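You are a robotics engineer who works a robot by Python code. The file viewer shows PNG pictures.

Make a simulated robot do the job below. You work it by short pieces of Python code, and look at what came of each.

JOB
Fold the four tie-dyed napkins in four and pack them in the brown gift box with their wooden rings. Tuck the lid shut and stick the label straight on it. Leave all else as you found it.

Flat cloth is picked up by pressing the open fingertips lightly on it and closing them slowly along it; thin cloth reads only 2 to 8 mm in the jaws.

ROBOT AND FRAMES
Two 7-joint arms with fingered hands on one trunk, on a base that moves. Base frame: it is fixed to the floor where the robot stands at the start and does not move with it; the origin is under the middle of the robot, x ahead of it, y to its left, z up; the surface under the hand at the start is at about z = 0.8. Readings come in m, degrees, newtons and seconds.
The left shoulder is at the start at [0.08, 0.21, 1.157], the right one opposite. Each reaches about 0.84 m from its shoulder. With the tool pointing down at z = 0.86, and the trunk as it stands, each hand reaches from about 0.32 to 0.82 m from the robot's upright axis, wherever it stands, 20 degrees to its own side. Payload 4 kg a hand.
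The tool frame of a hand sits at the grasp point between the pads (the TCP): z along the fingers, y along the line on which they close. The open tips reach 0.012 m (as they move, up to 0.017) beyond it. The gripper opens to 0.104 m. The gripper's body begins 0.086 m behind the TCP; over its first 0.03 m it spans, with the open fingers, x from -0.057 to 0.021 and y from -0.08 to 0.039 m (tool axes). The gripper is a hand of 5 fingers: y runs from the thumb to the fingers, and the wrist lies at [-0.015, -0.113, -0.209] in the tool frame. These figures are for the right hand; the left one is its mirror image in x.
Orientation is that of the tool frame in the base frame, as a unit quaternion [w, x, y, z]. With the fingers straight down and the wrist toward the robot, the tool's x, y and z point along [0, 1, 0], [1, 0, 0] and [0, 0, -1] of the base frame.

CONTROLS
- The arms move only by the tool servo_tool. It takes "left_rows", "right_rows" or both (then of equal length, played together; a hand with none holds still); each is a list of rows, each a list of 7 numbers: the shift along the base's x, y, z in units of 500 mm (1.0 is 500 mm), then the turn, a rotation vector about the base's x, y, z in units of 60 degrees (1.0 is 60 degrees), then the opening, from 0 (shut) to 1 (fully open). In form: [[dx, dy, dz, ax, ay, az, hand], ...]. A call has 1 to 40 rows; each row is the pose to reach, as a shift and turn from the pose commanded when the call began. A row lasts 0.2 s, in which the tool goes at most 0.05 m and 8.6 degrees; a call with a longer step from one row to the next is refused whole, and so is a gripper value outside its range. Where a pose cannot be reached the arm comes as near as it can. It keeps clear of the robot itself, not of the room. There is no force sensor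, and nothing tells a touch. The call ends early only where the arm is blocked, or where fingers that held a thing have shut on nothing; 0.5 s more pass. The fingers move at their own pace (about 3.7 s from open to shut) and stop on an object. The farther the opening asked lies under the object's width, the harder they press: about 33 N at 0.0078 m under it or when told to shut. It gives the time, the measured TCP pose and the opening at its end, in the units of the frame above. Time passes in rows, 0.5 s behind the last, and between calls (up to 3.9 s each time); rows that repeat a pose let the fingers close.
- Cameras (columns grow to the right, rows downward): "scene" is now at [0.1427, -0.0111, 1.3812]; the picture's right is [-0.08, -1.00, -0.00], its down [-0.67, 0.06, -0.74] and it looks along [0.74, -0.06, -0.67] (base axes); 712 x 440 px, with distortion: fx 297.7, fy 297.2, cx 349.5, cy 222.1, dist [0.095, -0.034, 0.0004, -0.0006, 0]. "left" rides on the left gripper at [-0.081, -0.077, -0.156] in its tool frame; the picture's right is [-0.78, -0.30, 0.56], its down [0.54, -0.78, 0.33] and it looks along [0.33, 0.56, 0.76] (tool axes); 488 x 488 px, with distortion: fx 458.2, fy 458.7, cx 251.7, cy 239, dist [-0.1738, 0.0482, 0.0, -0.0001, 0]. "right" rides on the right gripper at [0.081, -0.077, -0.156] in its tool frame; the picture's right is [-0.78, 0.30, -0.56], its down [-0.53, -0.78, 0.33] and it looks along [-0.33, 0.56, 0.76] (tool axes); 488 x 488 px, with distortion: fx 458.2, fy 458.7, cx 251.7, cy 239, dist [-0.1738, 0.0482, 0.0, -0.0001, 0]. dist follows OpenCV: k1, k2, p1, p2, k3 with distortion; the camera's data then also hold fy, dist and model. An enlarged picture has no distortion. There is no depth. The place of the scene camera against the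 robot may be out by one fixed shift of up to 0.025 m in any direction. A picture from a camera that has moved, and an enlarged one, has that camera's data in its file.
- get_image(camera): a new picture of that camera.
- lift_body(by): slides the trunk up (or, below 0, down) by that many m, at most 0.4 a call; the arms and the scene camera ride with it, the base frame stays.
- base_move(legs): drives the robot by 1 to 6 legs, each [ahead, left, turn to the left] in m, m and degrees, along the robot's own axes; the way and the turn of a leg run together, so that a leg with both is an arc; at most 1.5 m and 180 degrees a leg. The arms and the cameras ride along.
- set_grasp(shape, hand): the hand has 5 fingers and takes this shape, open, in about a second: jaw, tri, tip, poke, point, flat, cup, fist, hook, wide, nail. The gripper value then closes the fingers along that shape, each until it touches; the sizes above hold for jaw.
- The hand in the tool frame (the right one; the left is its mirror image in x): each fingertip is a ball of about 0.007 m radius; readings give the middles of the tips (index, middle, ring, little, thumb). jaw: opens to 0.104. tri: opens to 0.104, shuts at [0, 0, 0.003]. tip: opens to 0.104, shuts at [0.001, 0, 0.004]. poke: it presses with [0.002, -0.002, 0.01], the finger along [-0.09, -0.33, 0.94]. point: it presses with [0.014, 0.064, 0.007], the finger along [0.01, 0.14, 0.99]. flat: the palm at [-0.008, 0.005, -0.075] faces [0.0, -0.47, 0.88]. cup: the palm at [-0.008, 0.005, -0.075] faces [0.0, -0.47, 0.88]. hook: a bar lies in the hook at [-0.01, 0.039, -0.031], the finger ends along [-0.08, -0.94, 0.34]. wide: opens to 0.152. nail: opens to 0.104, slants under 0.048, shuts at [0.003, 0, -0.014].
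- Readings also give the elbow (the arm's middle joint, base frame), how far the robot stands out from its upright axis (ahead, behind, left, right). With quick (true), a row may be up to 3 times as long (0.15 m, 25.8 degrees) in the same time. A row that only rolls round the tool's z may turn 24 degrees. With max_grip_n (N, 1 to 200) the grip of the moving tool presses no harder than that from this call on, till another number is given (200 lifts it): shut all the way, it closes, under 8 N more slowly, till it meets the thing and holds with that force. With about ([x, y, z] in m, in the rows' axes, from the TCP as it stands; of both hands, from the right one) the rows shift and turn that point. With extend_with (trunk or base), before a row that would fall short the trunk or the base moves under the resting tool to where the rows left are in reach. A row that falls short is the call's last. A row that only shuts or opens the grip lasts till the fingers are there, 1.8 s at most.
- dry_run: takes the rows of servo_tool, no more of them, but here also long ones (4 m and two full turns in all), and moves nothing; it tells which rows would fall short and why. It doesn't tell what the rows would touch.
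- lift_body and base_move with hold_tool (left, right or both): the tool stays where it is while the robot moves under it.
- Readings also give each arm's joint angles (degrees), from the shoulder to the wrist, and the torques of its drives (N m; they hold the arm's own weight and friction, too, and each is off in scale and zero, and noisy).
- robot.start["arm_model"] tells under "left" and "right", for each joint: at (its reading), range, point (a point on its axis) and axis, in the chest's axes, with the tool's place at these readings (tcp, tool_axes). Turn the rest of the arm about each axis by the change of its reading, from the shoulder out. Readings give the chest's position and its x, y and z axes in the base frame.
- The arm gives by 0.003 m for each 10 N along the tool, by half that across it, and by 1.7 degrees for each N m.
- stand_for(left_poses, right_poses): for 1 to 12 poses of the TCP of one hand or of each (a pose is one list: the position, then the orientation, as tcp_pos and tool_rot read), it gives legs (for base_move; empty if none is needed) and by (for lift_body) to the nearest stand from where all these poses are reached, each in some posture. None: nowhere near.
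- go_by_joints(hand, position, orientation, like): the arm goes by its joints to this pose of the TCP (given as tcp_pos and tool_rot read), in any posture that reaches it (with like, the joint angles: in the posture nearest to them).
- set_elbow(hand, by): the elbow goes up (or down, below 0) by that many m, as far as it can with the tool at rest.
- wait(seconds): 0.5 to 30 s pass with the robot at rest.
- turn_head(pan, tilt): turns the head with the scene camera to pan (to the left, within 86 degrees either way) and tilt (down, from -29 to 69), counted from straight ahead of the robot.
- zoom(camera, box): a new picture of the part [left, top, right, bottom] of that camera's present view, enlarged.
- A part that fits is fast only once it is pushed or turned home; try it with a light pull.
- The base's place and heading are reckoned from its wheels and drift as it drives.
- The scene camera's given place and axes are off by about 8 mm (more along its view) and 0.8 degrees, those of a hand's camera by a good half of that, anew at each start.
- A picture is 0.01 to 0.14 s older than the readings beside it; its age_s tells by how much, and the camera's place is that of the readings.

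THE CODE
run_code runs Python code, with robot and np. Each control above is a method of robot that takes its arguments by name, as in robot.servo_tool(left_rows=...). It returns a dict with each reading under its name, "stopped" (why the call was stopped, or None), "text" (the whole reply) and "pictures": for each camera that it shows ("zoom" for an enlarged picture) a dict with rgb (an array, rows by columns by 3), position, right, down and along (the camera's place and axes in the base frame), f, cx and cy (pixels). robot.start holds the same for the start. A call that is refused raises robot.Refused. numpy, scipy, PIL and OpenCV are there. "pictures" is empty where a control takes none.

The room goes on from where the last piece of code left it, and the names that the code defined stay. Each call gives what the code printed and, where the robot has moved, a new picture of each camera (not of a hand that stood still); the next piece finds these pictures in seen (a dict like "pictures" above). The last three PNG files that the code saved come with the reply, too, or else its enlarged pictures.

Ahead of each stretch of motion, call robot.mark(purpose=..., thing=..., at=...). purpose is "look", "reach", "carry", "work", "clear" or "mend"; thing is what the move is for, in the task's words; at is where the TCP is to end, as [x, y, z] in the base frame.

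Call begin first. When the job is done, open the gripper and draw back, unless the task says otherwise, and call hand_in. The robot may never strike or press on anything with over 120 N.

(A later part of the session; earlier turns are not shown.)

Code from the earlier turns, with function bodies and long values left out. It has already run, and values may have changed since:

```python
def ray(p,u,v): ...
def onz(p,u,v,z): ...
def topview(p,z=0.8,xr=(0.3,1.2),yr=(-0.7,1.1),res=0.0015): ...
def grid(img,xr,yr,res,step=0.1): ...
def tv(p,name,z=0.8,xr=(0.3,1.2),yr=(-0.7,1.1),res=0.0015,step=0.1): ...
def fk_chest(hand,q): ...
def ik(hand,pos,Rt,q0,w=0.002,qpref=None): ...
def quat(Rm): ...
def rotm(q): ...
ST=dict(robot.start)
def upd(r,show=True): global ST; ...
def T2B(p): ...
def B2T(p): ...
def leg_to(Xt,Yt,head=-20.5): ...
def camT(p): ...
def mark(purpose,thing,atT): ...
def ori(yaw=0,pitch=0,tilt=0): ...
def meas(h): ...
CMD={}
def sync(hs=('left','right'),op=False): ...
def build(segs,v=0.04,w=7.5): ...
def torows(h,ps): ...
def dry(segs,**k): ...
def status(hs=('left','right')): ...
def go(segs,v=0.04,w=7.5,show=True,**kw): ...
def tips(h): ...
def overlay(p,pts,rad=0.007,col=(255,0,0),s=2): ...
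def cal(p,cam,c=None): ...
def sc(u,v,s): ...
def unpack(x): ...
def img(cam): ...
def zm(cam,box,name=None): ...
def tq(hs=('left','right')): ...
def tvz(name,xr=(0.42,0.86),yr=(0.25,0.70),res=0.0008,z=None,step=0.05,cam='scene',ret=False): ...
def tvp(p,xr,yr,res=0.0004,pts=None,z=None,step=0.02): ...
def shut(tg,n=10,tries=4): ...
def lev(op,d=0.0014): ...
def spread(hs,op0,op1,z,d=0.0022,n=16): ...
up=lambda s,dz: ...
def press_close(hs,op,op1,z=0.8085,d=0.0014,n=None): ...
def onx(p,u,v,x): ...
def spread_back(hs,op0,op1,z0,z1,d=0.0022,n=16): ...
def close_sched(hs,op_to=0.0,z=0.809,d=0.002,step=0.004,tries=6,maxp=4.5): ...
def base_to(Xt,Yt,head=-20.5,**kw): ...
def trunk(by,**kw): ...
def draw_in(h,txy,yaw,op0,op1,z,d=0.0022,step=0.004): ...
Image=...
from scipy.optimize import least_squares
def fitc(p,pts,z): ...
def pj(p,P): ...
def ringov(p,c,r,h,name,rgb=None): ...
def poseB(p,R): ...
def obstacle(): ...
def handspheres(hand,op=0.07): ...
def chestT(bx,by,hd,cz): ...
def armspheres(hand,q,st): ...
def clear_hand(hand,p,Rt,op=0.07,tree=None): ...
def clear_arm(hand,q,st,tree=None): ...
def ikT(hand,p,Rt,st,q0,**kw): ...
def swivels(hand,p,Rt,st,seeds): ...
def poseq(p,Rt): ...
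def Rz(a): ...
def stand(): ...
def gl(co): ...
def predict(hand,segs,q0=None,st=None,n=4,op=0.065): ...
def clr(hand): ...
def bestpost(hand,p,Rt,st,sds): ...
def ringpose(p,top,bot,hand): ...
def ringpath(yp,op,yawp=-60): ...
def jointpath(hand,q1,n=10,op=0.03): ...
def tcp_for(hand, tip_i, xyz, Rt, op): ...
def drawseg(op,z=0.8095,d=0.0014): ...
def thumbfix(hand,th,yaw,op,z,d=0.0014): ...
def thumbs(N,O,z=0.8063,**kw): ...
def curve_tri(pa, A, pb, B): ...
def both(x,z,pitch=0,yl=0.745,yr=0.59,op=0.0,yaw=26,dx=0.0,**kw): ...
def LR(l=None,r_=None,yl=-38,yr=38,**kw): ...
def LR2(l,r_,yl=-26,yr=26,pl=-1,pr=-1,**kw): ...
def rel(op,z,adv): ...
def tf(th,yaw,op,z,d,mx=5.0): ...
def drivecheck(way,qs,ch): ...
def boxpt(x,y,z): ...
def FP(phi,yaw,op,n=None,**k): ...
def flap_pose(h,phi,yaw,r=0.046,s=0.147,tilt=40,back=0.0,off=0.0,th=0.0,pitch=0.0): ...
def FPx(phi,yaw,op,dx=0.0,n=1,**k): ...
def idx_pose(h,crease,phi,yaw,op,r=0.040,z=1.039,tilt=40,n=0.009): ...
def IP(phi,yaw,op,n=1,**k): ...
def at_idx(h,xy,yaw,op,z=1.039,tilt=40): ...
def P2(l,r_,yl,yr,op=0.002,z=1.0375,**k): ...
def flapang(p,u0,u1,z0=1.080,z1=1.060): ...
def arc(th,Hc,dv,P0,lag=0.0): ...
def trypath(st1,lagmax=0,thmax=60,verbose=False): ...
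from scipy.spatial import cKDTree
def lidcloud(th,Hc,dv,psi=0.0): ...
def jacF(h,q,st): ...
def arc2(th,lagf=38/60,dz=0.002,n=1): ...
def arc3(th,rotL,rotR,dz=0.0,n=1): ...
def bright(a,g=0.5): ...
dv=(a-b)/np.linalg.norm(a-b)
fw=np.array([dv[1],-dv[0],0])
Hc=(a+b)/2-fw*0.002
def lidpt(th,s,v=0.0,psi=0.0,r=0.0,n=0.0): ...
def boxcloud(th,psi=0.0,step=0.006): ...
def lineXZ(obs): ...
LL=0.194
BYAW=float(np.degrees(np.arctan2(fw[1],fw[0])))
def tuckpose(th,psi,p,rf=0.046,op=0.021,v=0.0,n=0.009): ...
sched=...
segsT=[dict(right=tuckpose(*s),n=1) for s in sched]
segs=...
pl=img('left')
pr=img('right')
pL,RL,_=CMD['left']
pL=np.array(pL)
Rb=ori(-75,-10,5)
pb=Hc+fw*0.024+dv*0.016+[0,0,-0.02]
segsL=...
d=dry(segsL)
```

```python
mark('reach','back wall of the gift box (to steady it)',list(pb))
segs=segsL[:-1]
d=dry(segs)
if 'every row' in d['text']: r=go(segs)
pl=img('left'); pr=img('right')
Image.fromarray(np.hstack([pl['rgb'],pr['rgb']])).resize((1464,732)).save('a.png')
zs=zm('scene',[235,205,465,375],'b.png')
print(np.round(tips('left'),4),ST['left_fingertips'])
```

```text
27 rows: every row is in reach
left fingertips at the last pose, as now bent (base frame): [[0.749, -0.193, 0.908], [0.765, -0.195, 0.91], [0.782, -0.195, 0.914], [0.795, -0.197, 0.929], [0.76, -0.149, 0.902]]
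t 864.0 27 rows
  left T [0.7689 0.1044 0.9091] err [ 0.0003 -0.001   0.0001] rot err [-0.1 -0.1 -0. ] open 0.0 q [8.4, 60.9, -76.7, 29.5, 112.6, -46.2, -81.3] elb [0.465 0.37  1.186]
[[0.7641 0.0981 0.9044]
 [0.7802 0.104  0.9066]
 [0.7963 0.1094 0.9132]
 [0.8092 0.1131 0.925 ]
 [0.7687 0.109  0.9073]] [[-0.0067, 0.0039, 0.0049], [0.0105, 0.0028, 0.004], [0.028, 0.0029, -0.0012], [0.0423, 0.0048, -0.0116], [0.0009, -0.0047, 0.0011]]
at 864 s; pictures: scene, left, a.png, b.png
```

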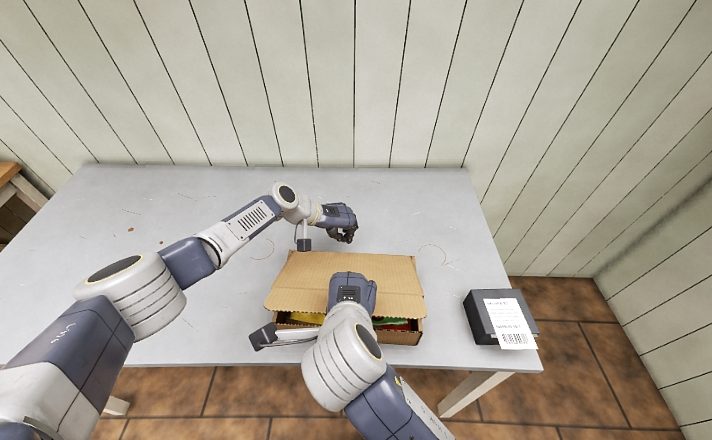

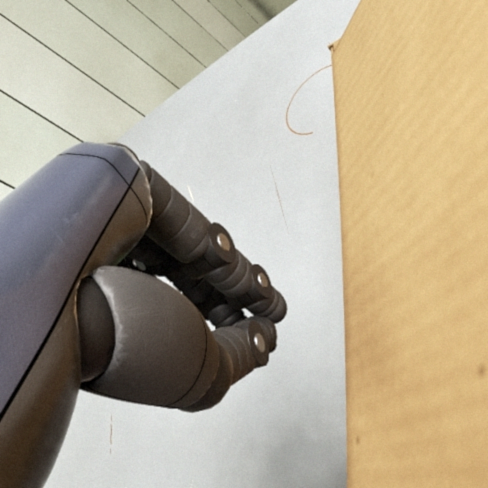

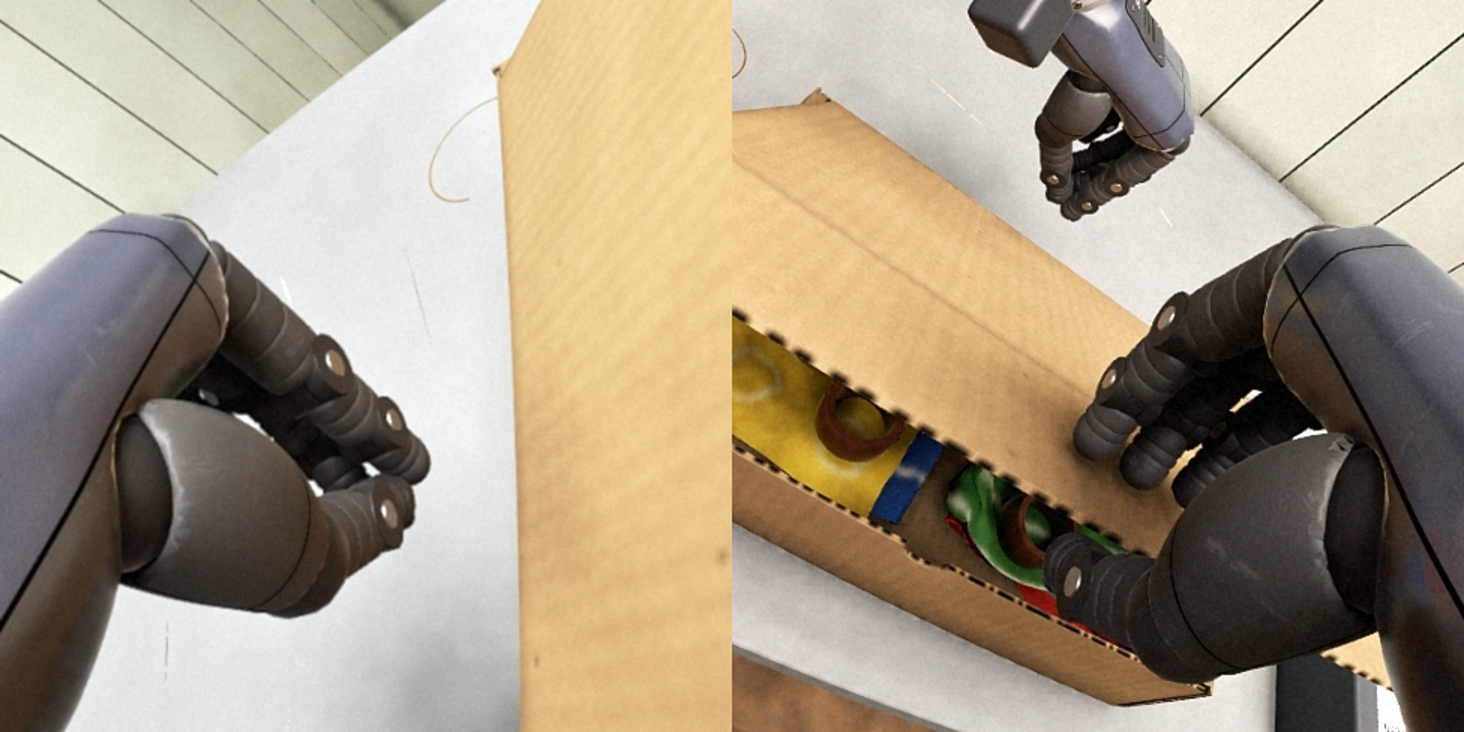

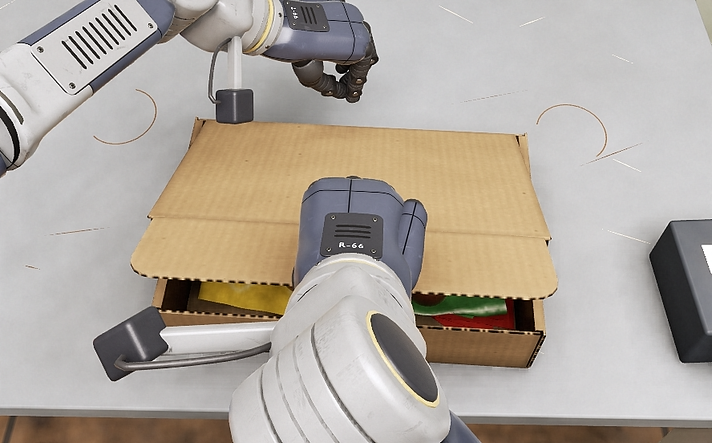

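```python
for uv in ((334,60),(343,250),(347,450)):
    X=onz(pl,*uv,0.889); print(np.round(X,4),'offset from hinge',round((X-Hc)@fw,4))
xb=np.mean([(onz(pl,*uv,0.889)-Hc)@fw for uv in ((343,250),(347,450))])
pb2=Hc+fw*(xb+0.0175)+dv*0.016+[0,0,-0.016]; print(pb2)
segs=[dict(left=(pb2+fw*0.006,Rb,0.0),n=2),dict(left=(pb2,Rb,0.0),n=1)]
d=dry(segs)
if 'every row' in d['text']:
    r=go(segs)
    mark('work','tuck flap: fold down',list(tuckpose(58.3,48,31)[0]))
    segs=[dict(right=tuckpose(*s),n=1) for s in [(58.3,2,8),(58.3,8,8),(58.3,16,8),(58.3,24,10),(58.3,30,16),(58.3,36,22),(58.3,42,27)]]
    d=dry(segs)
    if 'every row' in d['text']: r=go(segs)
print(r['left_joint torques'],r['right_joint torques']); status(('left',))
pl=img('left'); pr=img('right')
Image.fromarray(np.hstack([pl['rgb'],pr['rgb']])).resize((1464,732)).save('a.png')
zs=zm('scene',[235,205,465,375],'b.png')
```

```text
[ 0.7281 -0.0564  0.889 ] offset from hinge 0.0002
[0.7365 0.0727 0.889 ] offset from hinge 0.0017
[0.7417 0.1546 0.889 ] offset from hinge 0.0024
[0.7562 0.106  0.873 ]
3 rows: every row is in reach
left fingertips at the last pose, as now bent (base frame): [[0.738, -0.171, 0.868], [0.756, -0.171, 0.87], [0.772, -0.172, 0.876], [0.785, -0.173, 0.889], [0.746, -0.162, 0.871]]
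t 865.0 3 rows
  left T [0.7568 0.1052 0.8733] err [ 0.0006 -0.0008  0.0003] rot err [-0.1 -0.1  0.1] open 0.0 q [6.9, 57.6, -76.8, 26.0, 115.9, -44.3, -87.2] elb [0.458 0.363 1.172]
7 rows: every row is in reach
right fingertips at the last pose, as now bent (base frame): [[0.529, -0.08, 0.991], [0.523, -0.096, 0.991], [0.515, -0.111, 0.995], [0.506, -0.122, 1.006], [0.498, -0.073, 0.976]]
t 866.9 7 rows
  right T [0.506  0.1046 0.9878] err [-0.0007 -0.0014  0.0013] rot err [ 0.  -0.4  0. ] open 0.0201 q [-54.2, -8.4, -9.9, 109.7, -60.8, -74.7, 69.2] elb [ 0.177 -0.16   1.043]
[0.24, 16.15, 1.99, 4.79, 0.67, 0.21, -0.01] [0.49, 4.15, -1.34, 5.33, -0.67, 0.36, -0.04]
  left T [0.7566 0.1048 0.8734] err [ 0.0004 -0.0012  0.0004] rot err [-0.1 -0.   0.1] open 0.0 q [6.8, 57.6, -76.7, 25.8, 115.9, -44.4, -87.2] elb [0.458 0.362 1.172]
at 867 s; pictures: scene, right, left, a.png, b.png
```

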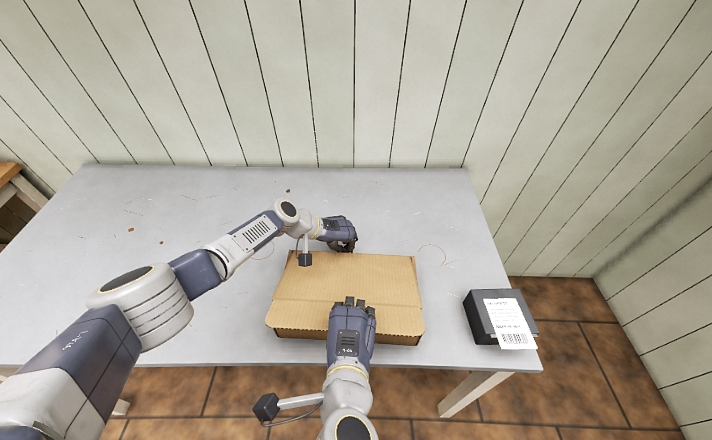

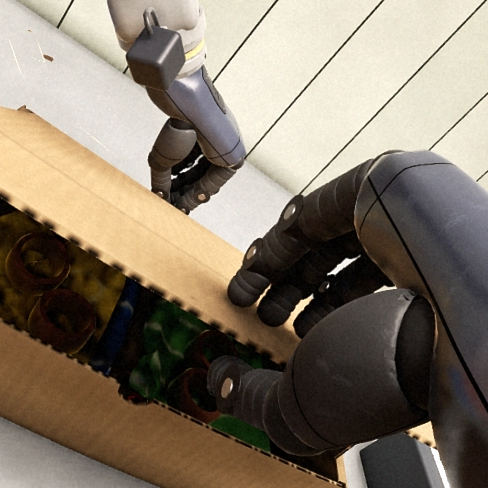

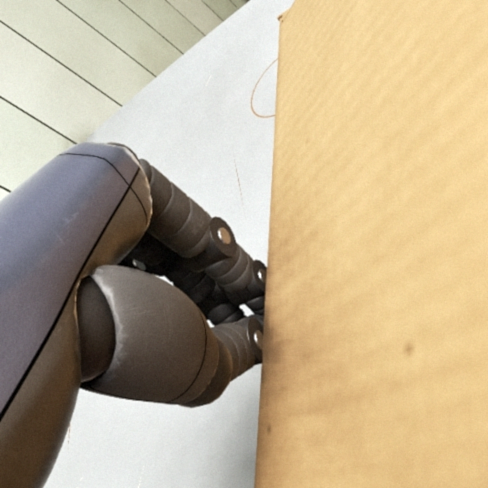

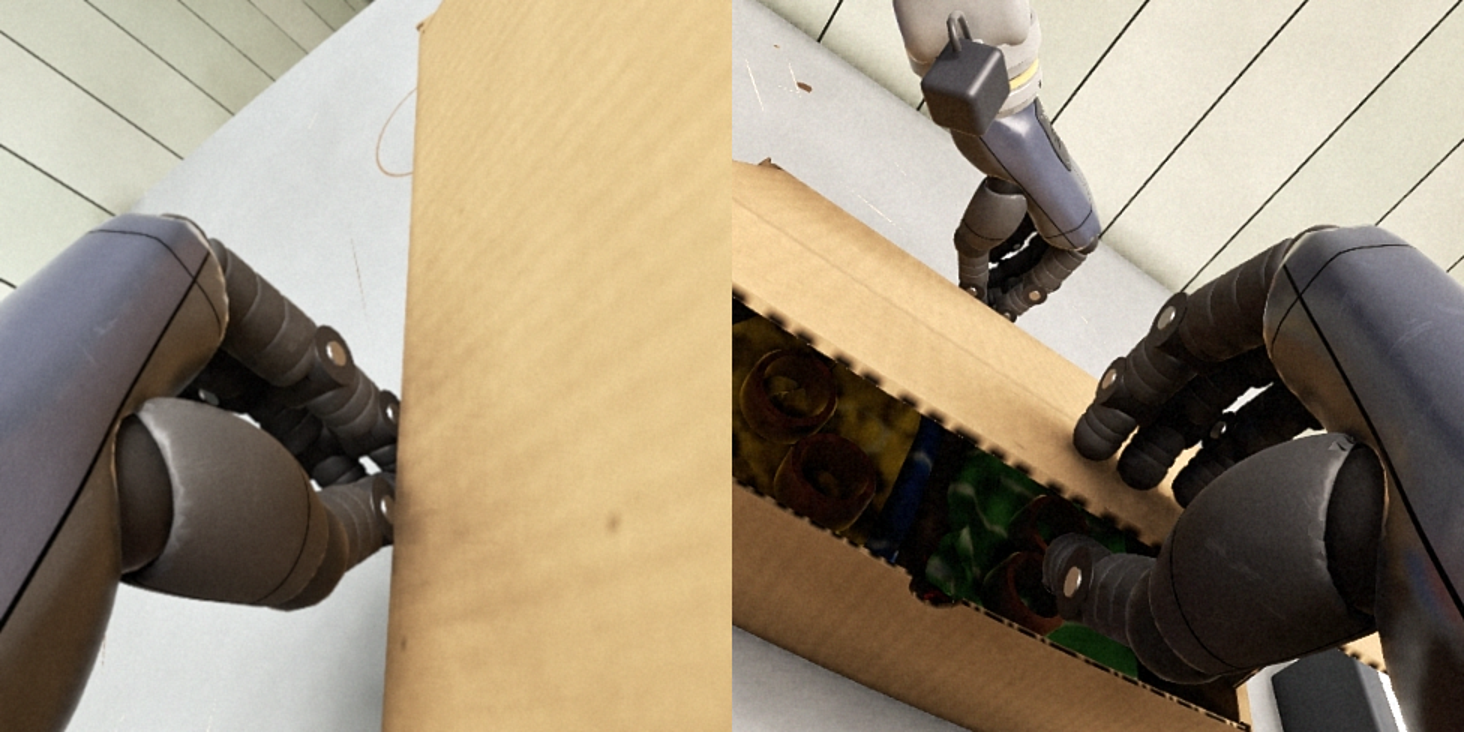

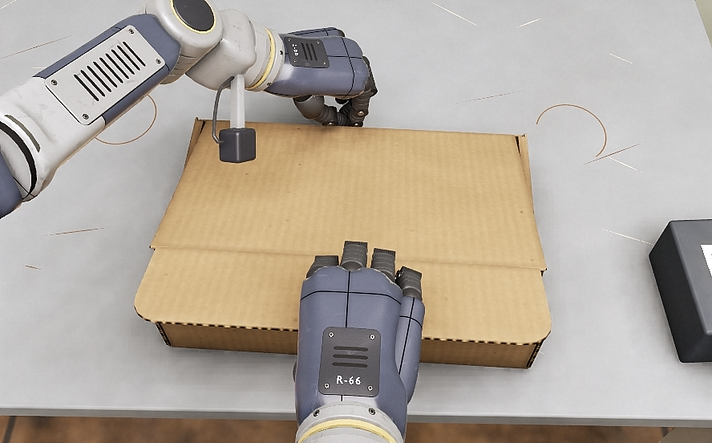

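```python
def fitlid(cr,ed):
    """cr, ed: lists of (picture,u,v) on the crease and on the flap's edge"""
    def res(x):
        o_=[]
        for obs,P in ((cr,lidpt(x[0],LL,0,0,0,0.002)),(ed,lidpt(x[0],LL,0,x[1],0.074))):
            for p,u,v in obs:
                o,d=ray(p,u,v); n=np.cross(d,dv); n/=np.linalg.norm(n); o_.append(n@(P-o))
        return o_
    s=least_squares(res,[62,15]); return np.round(s.x,1),np.round(s.fun,4)
f=fitlid([(zs,152,247),(zs,543,270),(pr,5,140),(pr,180,255)],[(zs,160,322),(zs,530,342),(pr,5,197),(pr,220,330)]); print(f)
th,ps_=f[0]
def inflap(X,th,psi):
    U=np.array([0,0,1.0]); b=np.radians(th+psi); e=U*np.cos(b)-fw*np.sin(b); n=U*np.sin(b)+fw*np.cos(b); d_=np.array(X)-lidpt(th,LL)
    return np.round([d_@e,d_@n,d_@dv],4)
for t in tips('right'): print(inflap(t,th,ps_))
print(np.round(onz(zs,196,119,0.889),4),np.round(onz(zs,526,135,0.889),4))
```

```text
(array([67. , -0.8]), array([-0.0013,  0.0002,  0.0002,  0.0007,  0.0004, -0.0004, -0.0003,  0.0003]))
[0.0422 0.0109 0.0065]
[ 0.0422  0.0113 -0.0095]
[ 0.0445  0.0144 -0.0267]
[ 0.0534  0.0229 -0.0409]
[ 0.0653 -0.0155  0.001 ]
[0.7478 0.2572 0.889 ] [ 0.7292 -0.0793  0.889 ]
at 867 s; pictures: none, as the robot has not moved
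```

```python
from scipy.optimize import brentq
Hc=Hc+fw*0.001
def ride(al,W=-0.201):
    a=np.radians(al); f=lambda t:(-LL*np.sin(t)-W)*np.cos(a)+LL*np.cos(t)*np.sin(a)-0.002
    return np.degrees(brentq(f,np.radians(75),np.radians(92)))
def TP(th,al,rf,p=32,n=0.009,op=0.021,**k): return dict(right=tuckpose(th,al-th,p,rf=rf,n=n,op=op),n=k.get('rows',1))
def rr(al): return 0.056-0.007*np.radians(al-90)
segs=[TP(68,68,0.05,29,n=0.011),TP(72,72,0.056,32),TP(78,78,0.056),TP(84,84,0.056),TP(89,89,0.056)]
segs+=[TP(ride(al),al,rr(al)) for al in (96,104,112,120,128,135)]
for g in segs: print(np.round(g['right'][0],4))
mark('work','tuck flap: break its crease over the front wall',list(segs[-1]['right'][0]))
d=dry(segs)
if 'every row' in d['text']: r=go(segs)
print(r['left_joint torques'],r['right_joint torques']); status(('left',))
pl=img('left'); pr=img('right')
Image.fromarray(np.hstack([pl['rgb'],pr['rgb']])).resize((1464,732)).save('a.png')
zs=zm('scene',[235,215,465,385],'b.png')
```

```text
[0.4977 0.1065 0.9849]
[0.4852 0.1072 0.9682]
[0.4775 0.1076 0.9432]
[0.4725 0.1079 0.9175]
[0.4704 0.108  0.8958]
[0.4703 0.108  0.8884]
[0.4714 0.1079 0.8818]
[0.4735 0.1078 0.8758]
[0.4765 0.1076 0.8705]
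[0.4804 0.1074 0.866 ]
[0.4844 0.1072 0.8632]
11 rows: every row is in reach
right fingertips at the last pose, as now bent (base frame): [[0.508, -0.071, 0.869], [0.501, -0.086, 0.869], [0.493, -0.102, 0.873], [0.483, -0.112, 0.884], [0.478, -0.064, 0.851]]
t 869.6 11 rows
  right T [0.4803 0.1076 0.8638] err [-0.004   0.0004  0.0006] rot err [ 0.2 -0.2  0. ] open 0.0184 q [-60.6, -11.0, -10.4, 84.6, -75.4, -70.1, 100.6] elb [ 0.177 -0.175  1.045]
[-0.79, 11.52, 0.87, 5.64, 0.49, -1.24, 0.17] [2.96, 5.0, 1.44, 5.75, -1.4, -0.36, 0.05]
  left T [0.7593 0.1058 0.8758] err [ 0.0031 -0.0002  0.0028] rot err [-0.1 -0.4  0.2] open 0.0 q [6.6, 58.0, -76.5, 25.3, 116.0, -44.5, -87.3] elb [0.459 0.362 1.173]
at 870 s; pictures: scene, right, left, a.png, b.png
```

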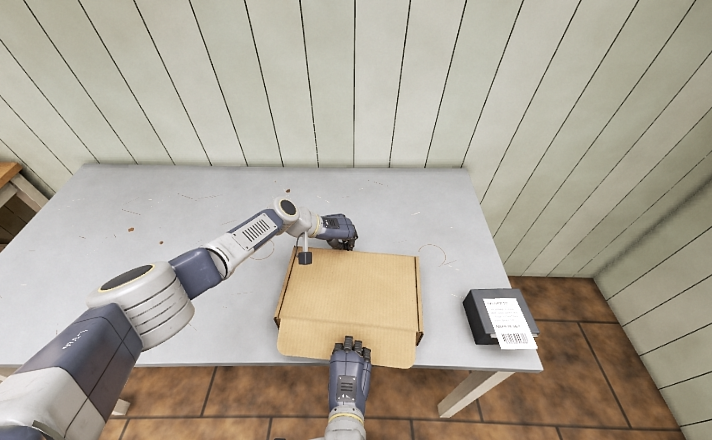

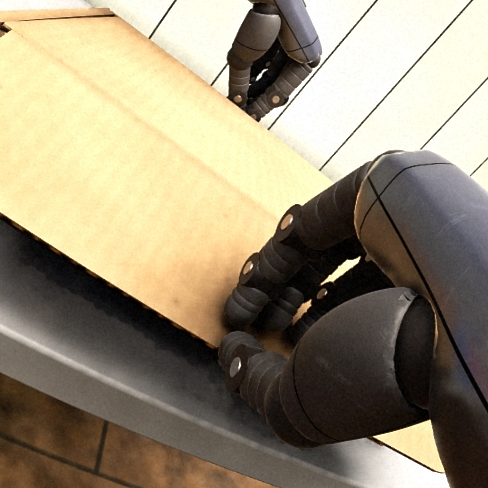

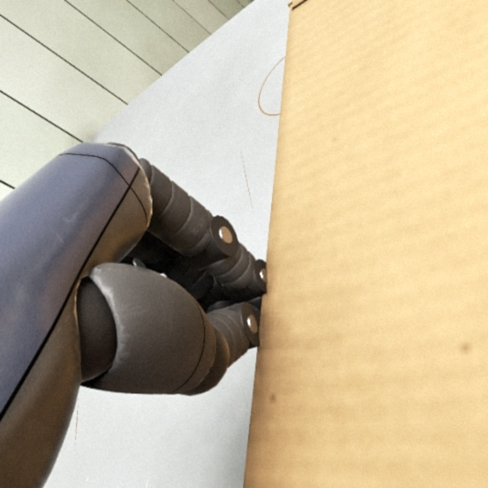

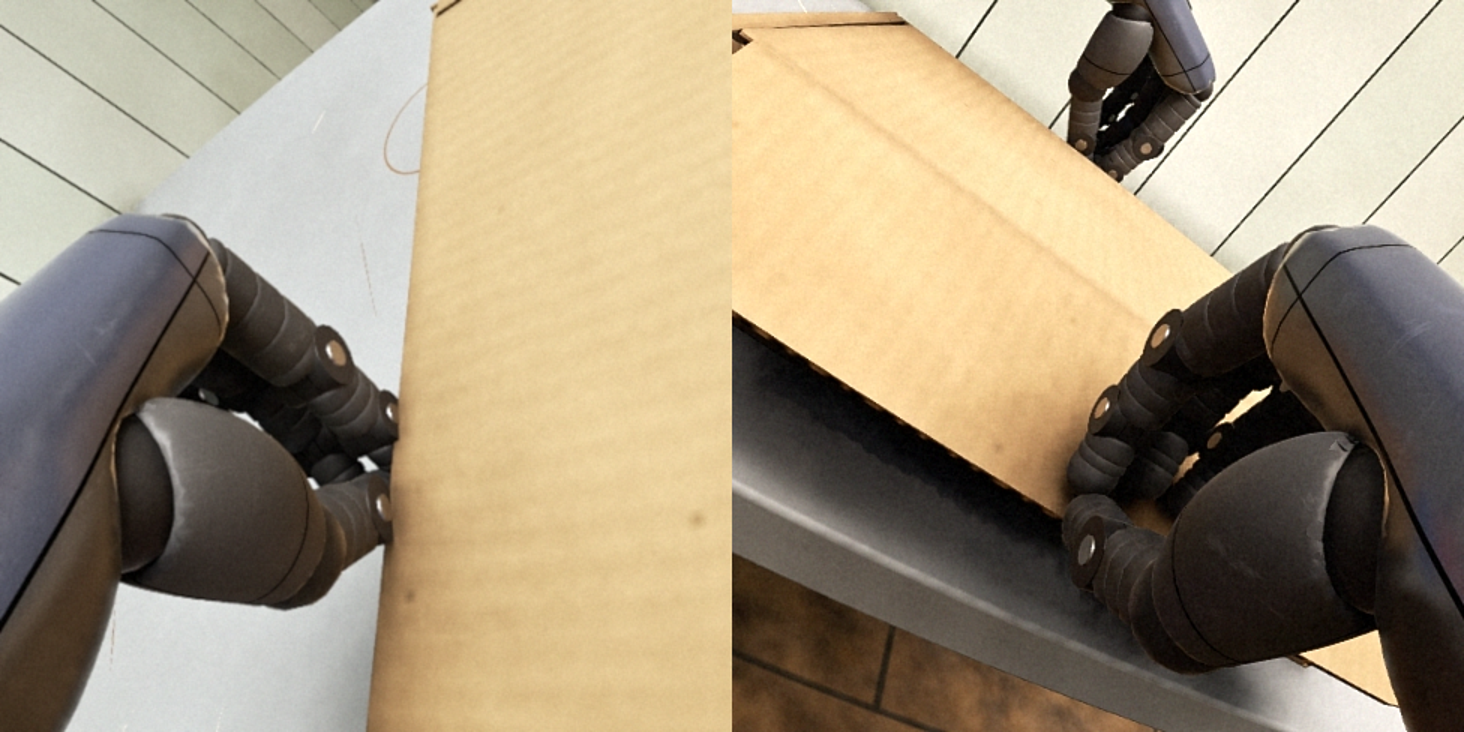

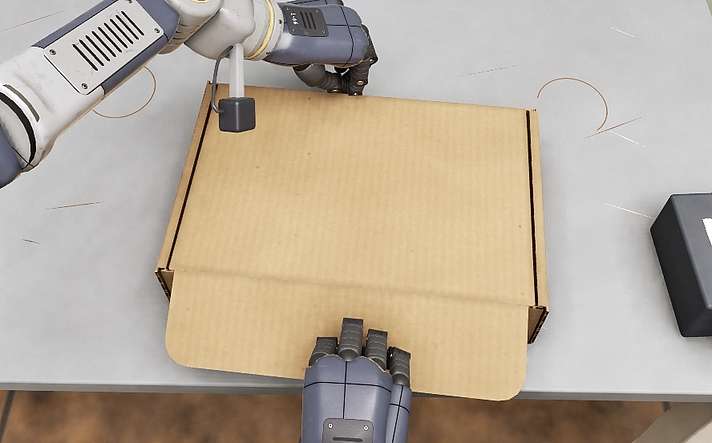

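```python
print(ST['right_fingertips'],ST['left_fingertips']); print(np.round(tips('right'),4))
cs={k:onz(zs,*uv,0.889) for k,uv in (('BL',(207,82)),('BR',(538,110)),('FL',(155,270)),('FR',(549,309)),('cL',(170,270)),('cR',(532,306)))}
for k,v in cs.items(): print(k,np.round(v,4))
print('bot FR',np.round(onz(zs,531,343,0.8012),4),'bot FL',np.round(onz(zs,168,298,0.8012),4))
a,b=cs['BL'],cs['BR']; dv=(a-b)/np.linalg.norm(a-b); fw=np.array([dv[1],-dv[0],0]); Hc=(a+b)/2-fw*0.002; BYAW=float(np.degrees(np.arctan2(fw[1],fw[0]))); print(Hc,BYAW)
f=fitlid([(zs,170,270),(zs,532,306),(pr,20,28),(pr,270,215)],[(zs,190,366),(zs,500,400),(pr,3,210),(pr,210,338)]); print(f)
for t in tips('right'): print(inflap(t,*f[0]))
print('edge',lineXZ([(zs,190,366),(zs,500,400),(pr,3,210),(pr,210,338)]),'crease',lineXZ([(zs,170,270),(zs,532,306),(pr,20,28),(pr,270,215)]))
def wrench(h,r,st=None):
    J=jacF(h,r[h+'_joint angles'],st or stand()); return J
print(np.round(jacF('right',r['right_joint angles'],stand()),3))
```

```text
[[0.0057, 0.0046, -0.0003], [-0.0107, 0.0129, 0.0008], [-0.0274, 0.0136, 0.0004], [-0.0417, 0.0159, -0.0116], [0.0008, -0.0068, -0.0001]] [[-0.0074, 0.0044, 0.0041], [0.0104, 0.0042, 0.0035], [0.028, 0.0029, -0.0012], [0.0423, 0.0048, -0.0116], [0.0022, -0.0016, 0.0017]]
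[[0.4844 0.1131 0.8665]
 [0.4911 0.0963 0.87  ]
 [0.4906 0.0796 0.8706]
 [0.4854 0.0655 0.882 ]
 [0.4746 0.1087 0.8603]]
BL [0.7611 0.2466 0.889 ]
BR [ 0.7275 -0.0906  0.889 ]
FL [0.5601 0.267  0.889 ]
FR [ 0.5272 -0.0706  0.889 ]
cL [0.5601 0.2539 0.889 ]
cR [ 0.5297 -0.0566  0.889 ]
bot FR [ 0.528  -0.0704  0.8012] bot FL [0.569  0.2728 0.8012]
[0.7423 0.0782 0.889 ] -5.688489206918984
(array([92.3, 22.7]), array([ 0.0023,  0.0019, -0.0032, -0.0019,  0.0034,  0.0035,  0.0018,  0.0006]))
[0.0663 0.0147 0.0092]
[ 0.0572  0.0143 -0.0068]
[ 0.0559  0.0144 -0.0235]
[ 0.0546  0.0263 -0.038 ]
[0.0774 0.013  0.0039]
edge (array([-0.2649,  0.8516]), array([-0.0001,  0.0001,  0.0006, -0.0006])) crease (array([-0.1977,  0.8873]), array([ 0.0002, -0.0002, -0.0006,  0.0006]))
[[ 0.215 -0.268  0.001]
 [ 0.229  0.412  0.318]
 [ 0.289 -0.307  0.026]
 [ 0.068  0.161  0.366]
 [-0.104 -0.023 -0.188]
 [-0.024  0.233 -0.033]
 [ 0.007  0.035  0.014]]
at 870 s; pictures: none, as the robot has not moved
```

```python
LL=0.196; Hc=Hc-fw*0.001
def ride(al,W=-0.2025):
    a=np.radians(al); f=lambda t:(-LL*np.sin(t)-W)*np.cos(a)+LL*np.cos(t)*np.sin(a)-0.002
    return np.degrees(brentq(f,np.radians(75),np.radians(92)))
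def TC(th,al,rf,p=34,n=0.009,v=0.004,rows=1):
    c=lidpt(th,LL,v,al-th,rf,n); Rm=ori(BYAW,-p,0)
    return dict(right=(c-Rm@np.array([-0.0025,0.0055,0.003]),Rm,0.0),n=rows)
segs=[TC(ride(120),120,0.056,32,n=0.008,rows=4)]
segs+=[TC(ride(al),al,0.056-0.007*np.radians(al-120-(p-32)),p,n=0.007) for al,p in ((125,33),(130,34),(135,35),(140,36),(145,37),(150,38))]
print(np.round(CMD['right'][0],4))
for g in segs: print(np.round(g['right'][0],4))
d=dry(segs)
if 'every row' in d['text']: r=go(segs,max_grip_n=200)
print(r['left_joint torques'],r['right_joint torques'],ST['right_fingertips']); status(('left',))
pl=img('left'); pr=img('right')
Image.fromarray(np.hstack([pl['rgb'],pr['rgb']])).resize((1464,732)).save('a.png')
zs=zm('scene',[235,215,465,385],'b.png')
```

```text
[0.4844 0.1072 0.8632]
[0.4885 0.11   0.8737]
[0.4916 0.1097 0.8695]
[0.4944 0.1094 0.8666]
[0.4976 0.1091 0.8643]
[0.5011 0.1087 0.8625]
[0.5049 0.1083 0.8617]
[0.509  0.1079 0.862 ]
10 rows: every row is in reach
right fingertips at the last pose, as now bent (base frame): [[0.523, -0.077, 0.867], [0.521, -0.093, 0.87], [0.511, -0.108, 0.871], [0.5, -0.118, 0.881], [0.508, -0.075, 0.856]]
t 872.5 10 rows
  right T [0.5053 0.1085 0.8643] err [-0.0037  0.0006  0.0023] rot err [ 0.2 -0.1  0.1] open 0.0006 q [-59.9, -7.1, -9.8, 77.3, -81.5, -71.8, 106.4] elb [ 0.186 -0.157  1.041]
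[-0.61, 12.16, 0.9, 5.15, 0.55, -1.65, 0.13] [2.34, 3.55, 0.69, 4.41, -0.54, -0.11, -0.07] [[0.0049, 0.0065, 0.0026], [-0.0111, 0.0073, 0.0025], [-0.0281, 0.0061, 0.0001], [-0.0434, 0.0079, -0.0114], [-0.0021, -0.0042, 0.0021]]
  left T [0.7597 0.1055 0.8754] err [ 0.0034 -0.0005  0.0024] rot err [-0.1 -0.3  0.5] open 0.0 q [6.6, 57.9, -76.5, 25.4, 116.0, -44.2, -87.3] elb [0.458 0.361 1.173]
at 873 s; pictures: scene, right, a.png, b.png
```

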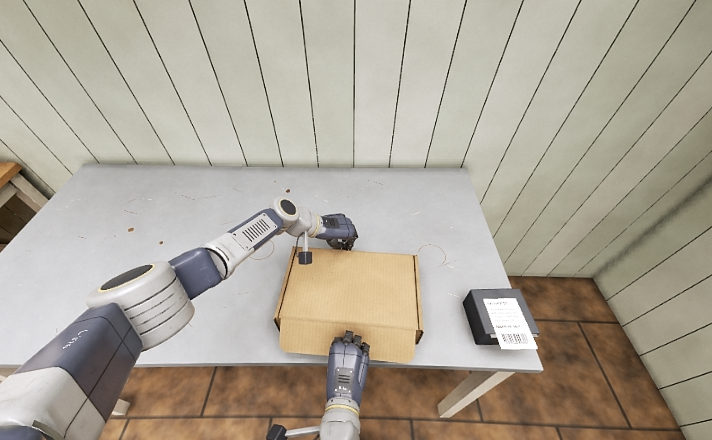

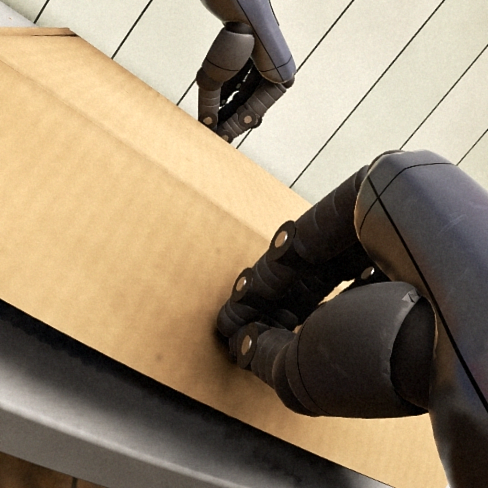

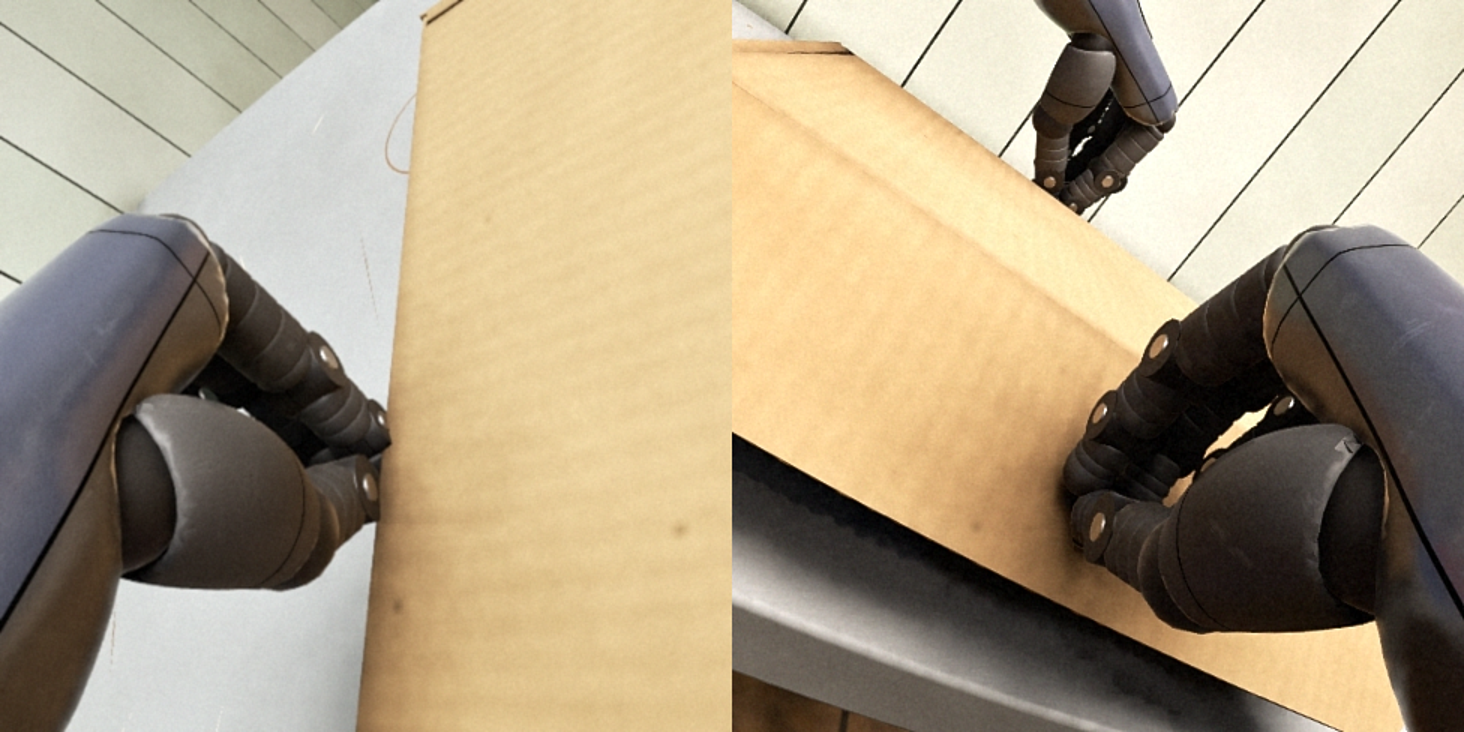

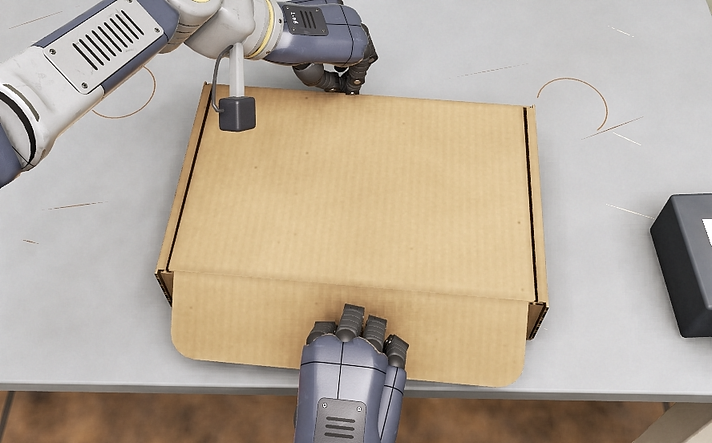

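```python
def boxframe(zs,BL,BR):
    global Hc,dv,fw,BYAW
    a=onz(zs,*BL,0.889); b=onz(zs,*BR,0.889); dv=(a-b)/np.linalg.norm(a-b); fw=np.array([dv[1],-dv[0],0]); Hc=(a+b)/2-fw*0.002; BYAW=float(np.degrees(np.arctan2(fw[1],fw[0]))); print('hinge',np.round(Hc,4),round(BYAW,2),round(np.linalg.norm(a-b),4))
boxframe(zs,(204,83),(535,106))
ed=lineXZ([(zs,190,358),(zs,500,387),(pr,3,302),(pr,390,486)]); cr=lineXZ([(zs,170,272),(zs,530,302),(pr,20,66),(pr,260,230)]); print(ed,cr)
e_=ed[0]-cr[0]; print('len',np.linalg.norm(e_),'alpha',np.degrees(np.arctan2(-e_[0],e_[1])))
print('front top outer',[round((onz(zs,*uv,0.889)-Hc)@fw,4) for uv in ((155,271),(548,305))])
for t in tips('right')[[0,1,2,4]]:
    q=np.array([(t-Hc)@fw,t[2]])-cr[0]; e=e_/np.linalg.norm(e_); print(round(q@e,4),round(q@np.array([e[1],-e[0]]),4),round((t-Hc)@dv,4))
print('left v',[(round((t-Hc)@fw,4),round((t-Hc)@dv,4),round(t[2],4)) for t in tips('left')[[0,4]]])
```

```text
hinge [0.7441 0.0809 0.889 ] -4.65 0.3389
(array([-0.2526,  0.8322]), array([-0.0006,  0.0006,  0.0005, -0.0005])) (array([-0.1998,  0.8906]), array([-0.    ,  0.    ,  0.0002, -0.0002]))
len 0.0787299180743889 alpha 137.8829634525395
front top outer [np.float64(-0.1993), np.float64(-0.2005)]
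0.0406 0.0087 0.013
0.04 0.0088 -0.003
0.041 0.0115 -0.02
0.0512 0.0111 0.0061
left v [(np.float64(0.0114), np.float64(0.0221), np.float64(0.8721)), (np.float64(0.0191), np.float64(0.0236), np.float64(0.8769))]
at 873 s; pictures: none, as the robot has not moved
```

```python
z1=zm('scene',[268,305,308,335],'a.png'); z2=zm('scene',[395,315,435,345],'b.png')
```

```text
at 873 s; pictures: a.png, b.png
```

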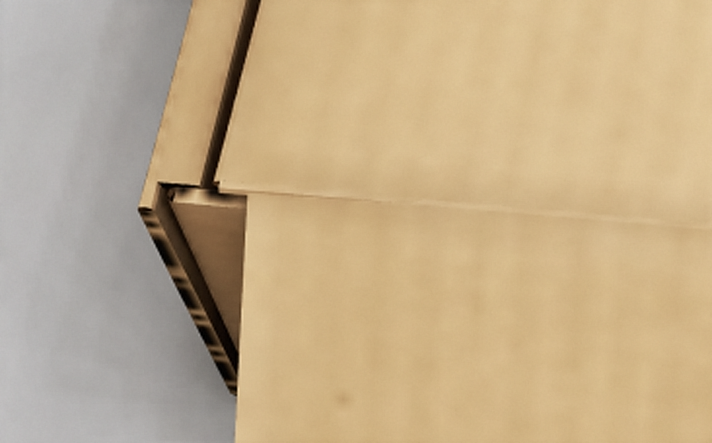

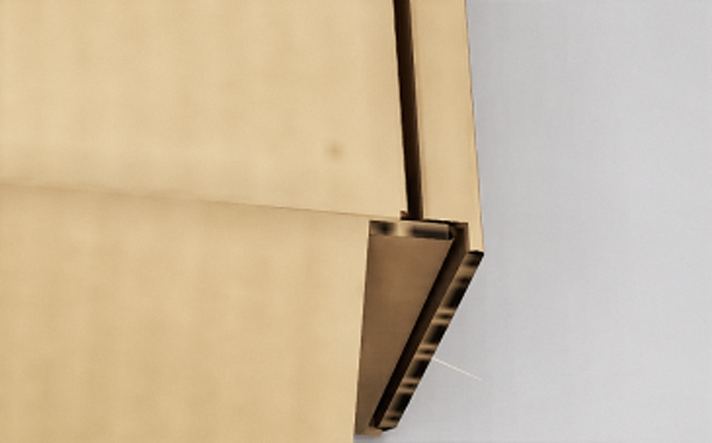

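```python
def ride(al,W=(-0.1995,-0.004)):
    a=np.radians(al); f=lambda t:(-LL*np.sin(t)-W[0])*np.cos(a)+(LL*np.cos(t)-W[1])*np.sin(a)-0.002
    return np.degrees(brentq(f,np.radians(77),np.radians(93)))
plan=[(ride(al),al) for al in (143,148,153,157,160,163)]+[(80.5,164.5),(78,165)]
print(np.round(plan,1).tolist())
segs=[TC(th,al,0.043-0.007*np.radians(al-138),38,n=0.0045,v=0.008) for th,al in plan]
print(np.round(CMD['right'][0],4))
for g in segs: print(np.round(g['right'][0],4))
mark('work','tuck flap: raise it over the front wall',list(segs[-1]['right'][0]))
d=dry(segs)
if 'every row' in d['text']: r=go(segs)
print(r['left_joint torques'],r['right_joint torques'],ST['right_fingertips']); status(('left',))
pl=img('left'); pr=img('right')
Image.fromarray(pr['rgb']).resize((976,976)).save('a.png')
zs=zm('scene',[235,215,465,385],'b.png')
```

```text
[[88.8, 143.0], [88.4, 148.0], [87.8, 153.0], [87.1, 157.0], [86.3, 160.0], [85.1, 163.0], [80.5, 164.5], [78.0, 165.0]]
[0.509  0.1079 0.862 ]
[0.5145 0.1101 0.8609]
[0.5177 0.1098 0.8604]
[0.521  0.1096 0.8609]
[0.5237 0.1093 0.8623]
[0.5259 0.1092 0.8642]
[0.5282 0.109  0.8677]
[0.5312 0.1087 0.8832]
[0.5331 0.1086 0.8915]
8 rows: every row is in reach
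right fingertips at the last pose, as now bent (base frame): [[0.543, -0.082, 0.891], [0.537, -0.098, 0.892], [0.528, -0.112, 0.894], [0.516, -0.123, 0.905], [0.536, -0.089, 0.891]]
STOPPED stopped in row 1 (right hand): the held thing left the tool; the commanded pose is now the measured one
time_s: 874.2
left_tcp_pos: [0.7509, -0.1678, 0.8774]
left_tool_rot: [0.091, 0.994, -0.037, 0.044]
left_opening: 0.0
left_shape: jaw
left_fingertips: [[-0.0072, 0.0005, 0.0035], [0.0116, 0.0052, 0.0039], [0.028, 0.0029, -0.0012], [0.0423, 0.0048, -0.0116], [0.0031, -0.002, -0.001]]
left_joint angles: [6.4, 58.2, -76.3, 25.1, 115.9, -44.2, -87.1]
left_joint torques: [-0.04, 14.23, 1.57, 4.83, 0.67, -0.51, 0.04]
left_elbow: [0.557, 0.177, 1.174]
right_tcp_pos: [0.5134, -0.0743, 0.865]
right_tool_rot: [0.277, 0.798, 0.505, 0.176]
right_opening: 0.0
right_shape: jaw
right_fingertips: [[0.0084, 0.0
  right T [0.5069 0.1102 0.865 ] err [-0.0021  0.0023  0.003 ] rot err [ 0.  -0.3  0.9] open 0.0 q [-59.8, -7.2, -9.5, 77.5, -82.0, -70.8, 106.0] elb [ 0.185 -0.158  1.041]
[-0.04, 14.23, 1.57, 4.83, 0.67, -0.51, 0.04] [1.75, 3.51, 0.1, 4.0, -0.42, -0.09, -0.06] [[0.0084, 0.0007, 0.0031], [-0.0113, 0.0044, 0.0029], [-0.0285, 0.0041, 0.0], [-0.0429, 0.0057, -0.0121], [-0.0019, 0.0033, -0.0012]]
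  left T [0.7621 0.1058 0.8774] err [ 0.0059 -0.0002  0.0044] rot err [-0.1 -0.5  0.8] open 0.0 q [6.4, 58.2, -76.3, 25.1, 115.9, -44.2, -87.1] elb [0.46  0.361 1.174]
at 874 s; pictures: scene, a.png, b.png
```

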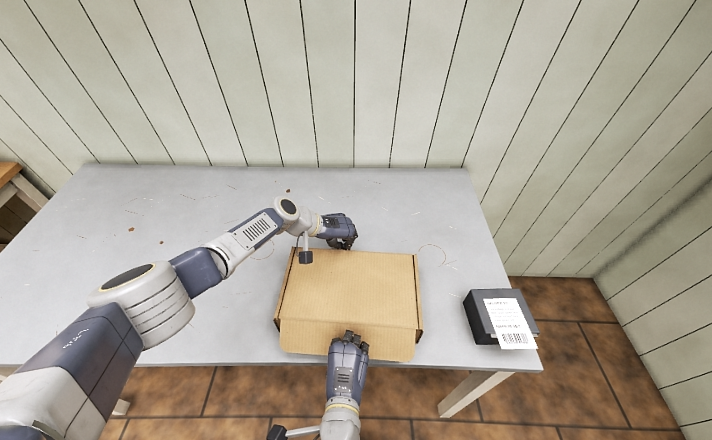

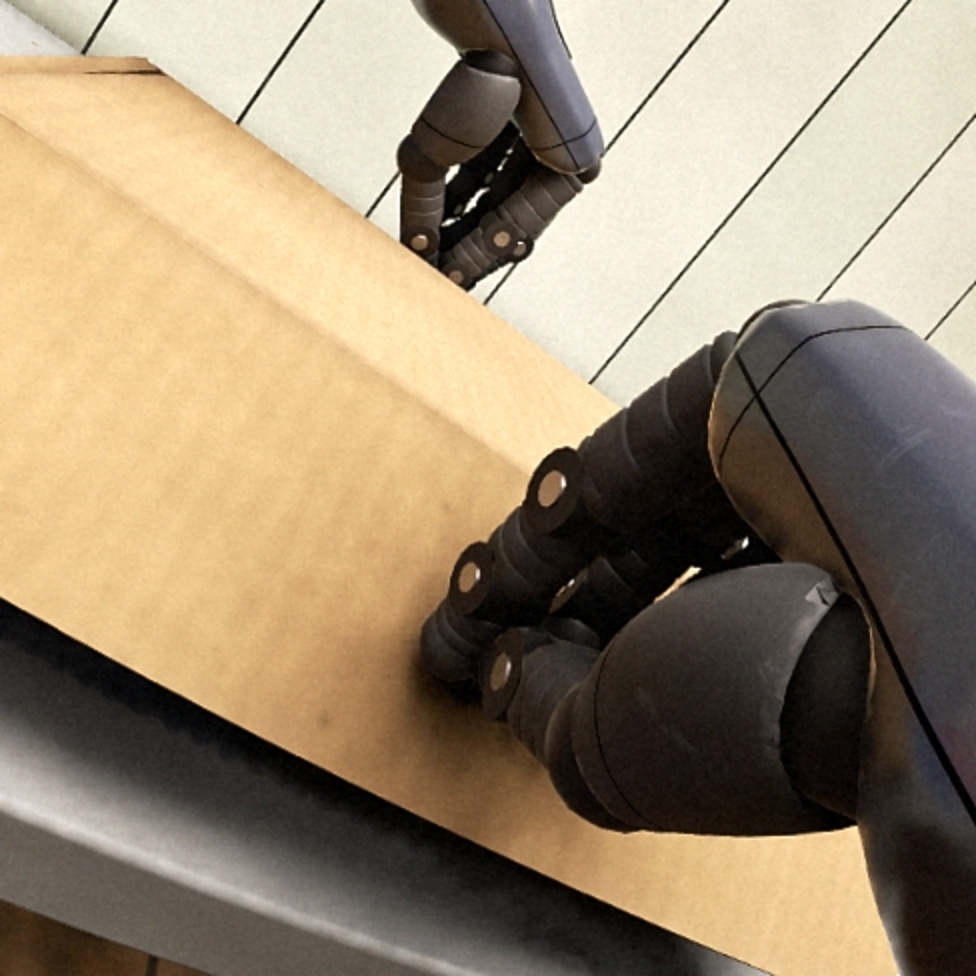

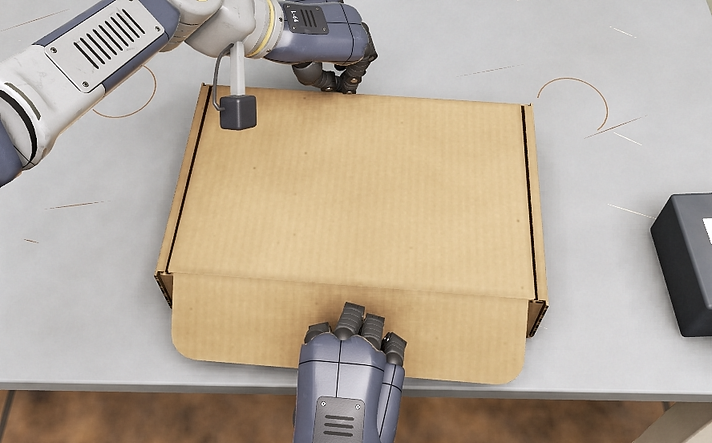

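```python
CMD['left'][0]=np.array([0.7597,0.1055,0.8754])
boxframe(zs,(202,84),(533,104))
ed=lineXZ([(zs,190,359),(zs,500,384),(pr,3,302),(pr,380,486)]); cr=lineXZ([(zs,170,273),(zs,530,299),(pr,20,68),(pr,260,232)]); print(ed,cr)
e_=ed[0]-cr[0]; print('len',np.linalg.norm(e_),'alpha',np.degrees(np.arctan2(-e_[0],e_[1])))
for t in tips('right')[[0,1,2,4]]:
    q=np.array([(t-Hc)@fw,t[2]])-cr[0]; e=e_/np.linalg.norm(e_); print(round(q@e,4),round(q@np.array([e[1],-e[0]]),4),round((t-Hc)@dv,4))
print('left v',[(round((t-Hc)@fw,4),round((t-Hc)@dv,4),round(t[2],4)) for t in tips('left')[[0,4]]])
CMD['right'][0]=np.array(CMD['right'][0])+np.array([0.002,0,-0.0012])
segs=[TC(th,al,0.043-0.007*np.radians(al-138),38,n=0.004,v=0.012) for th,al in plan]
print(np.round(CMD['right'][0],4))
for g in segs: print(np.round(g['right'][0],4))
d=dry(segs)
if 'every row' in d['text']: r=go(segs)
print(r['left_joint torques'],r['right_joint torques'],ST['right_fingertips']); status(('left',))
pl=img('left'); pr=img('right')
Image.fromarray(pr['rgb']).resize((976,976)).save('a.png')
zs=zm('scene',[235,215,465,385],'b.png')
```

```text
hinge [0.7441 0.083  0.889 ] -4.0 0.3391
(array([-0.2525,  0.8327]), array([-0.0004,  0.0004, -0.    ,  0.    ])) (array([-0.1994,  0.8903]), array([-0.    ,  0.    ,  0.0004, -0.0004]))
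len 0.0783413683822283 alpha 137.32781508904114
0.0448 0.0084 0.019
0.0414 0.0082 -0.0008
0.0414 0.0113 -0.018
0.0417 0.0123 0.0087
left v [(np.float64(0.0103), np.float64(0.0205), np.float64(0.8734)), (np.float64(0.0184), np.float64(0.0271), np.float64(0.8783))]
[0.5089 0.1102 0.8638]
[0.5149 0.1136 0.8606]
[0.5181 0.1133 0.8602]
[0.5214 0.1131 0.8607]
[0.5242 0.1129 0.8621]
[0.5264 0.1128 0.864 ]
[0.5287 0.1126 0.8675]
[0.5317 0.1124 0.8831]
[0.5336 0.1122 0.8914]
8 rows: every row is in reach
right fingertips at the last pose, as now bent (base frame): [[0.545, -0.077, 0.889], [0.54, -0.096, 0.891], [0.531, -0.11, 0.893], [0.519, -0.121, 0.904], [0.54, -0.085, 0.893]]
t 876.3 8 rows
  right T [0.5323 0.1125 0.8912] err [-0.0013  0.0003 -0.0002] rot err [-0.1  0.4  0.2] open 0.0008 q [-57.3, -6.8, -6.9, 82.9, -80.1, -65.8, 98.4] elb [ 0.184 -0.154  1.041]
[0.05, 14.45, 1.81, 5.93, 0.64, -0.9, 0.14] [1.78, 4.6, -0.09, 5.5, -0.92, -0.12, -0.05] [[0.0094, 0.0022, 0.0037], [-0.013, 0.0041, 0.0025], [-0.0285, 0.0041, 0.0], [-0.0429, 0.0057, -0.0121], [-0.0026, -0.001, -0.0029]]
  left T [0.7637 0.1063 0.8772] err [0.004  0.0008 0.0018] rot err [-0.2 -0.6  0.9] open 0.0 q [6.5, 58.2, -76.2, 25.1, 115.9, -44.1, -87.1] elb [0.46  0.361 1.174]
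at 877 s; pictures: scene, right, a.png, b.png
```

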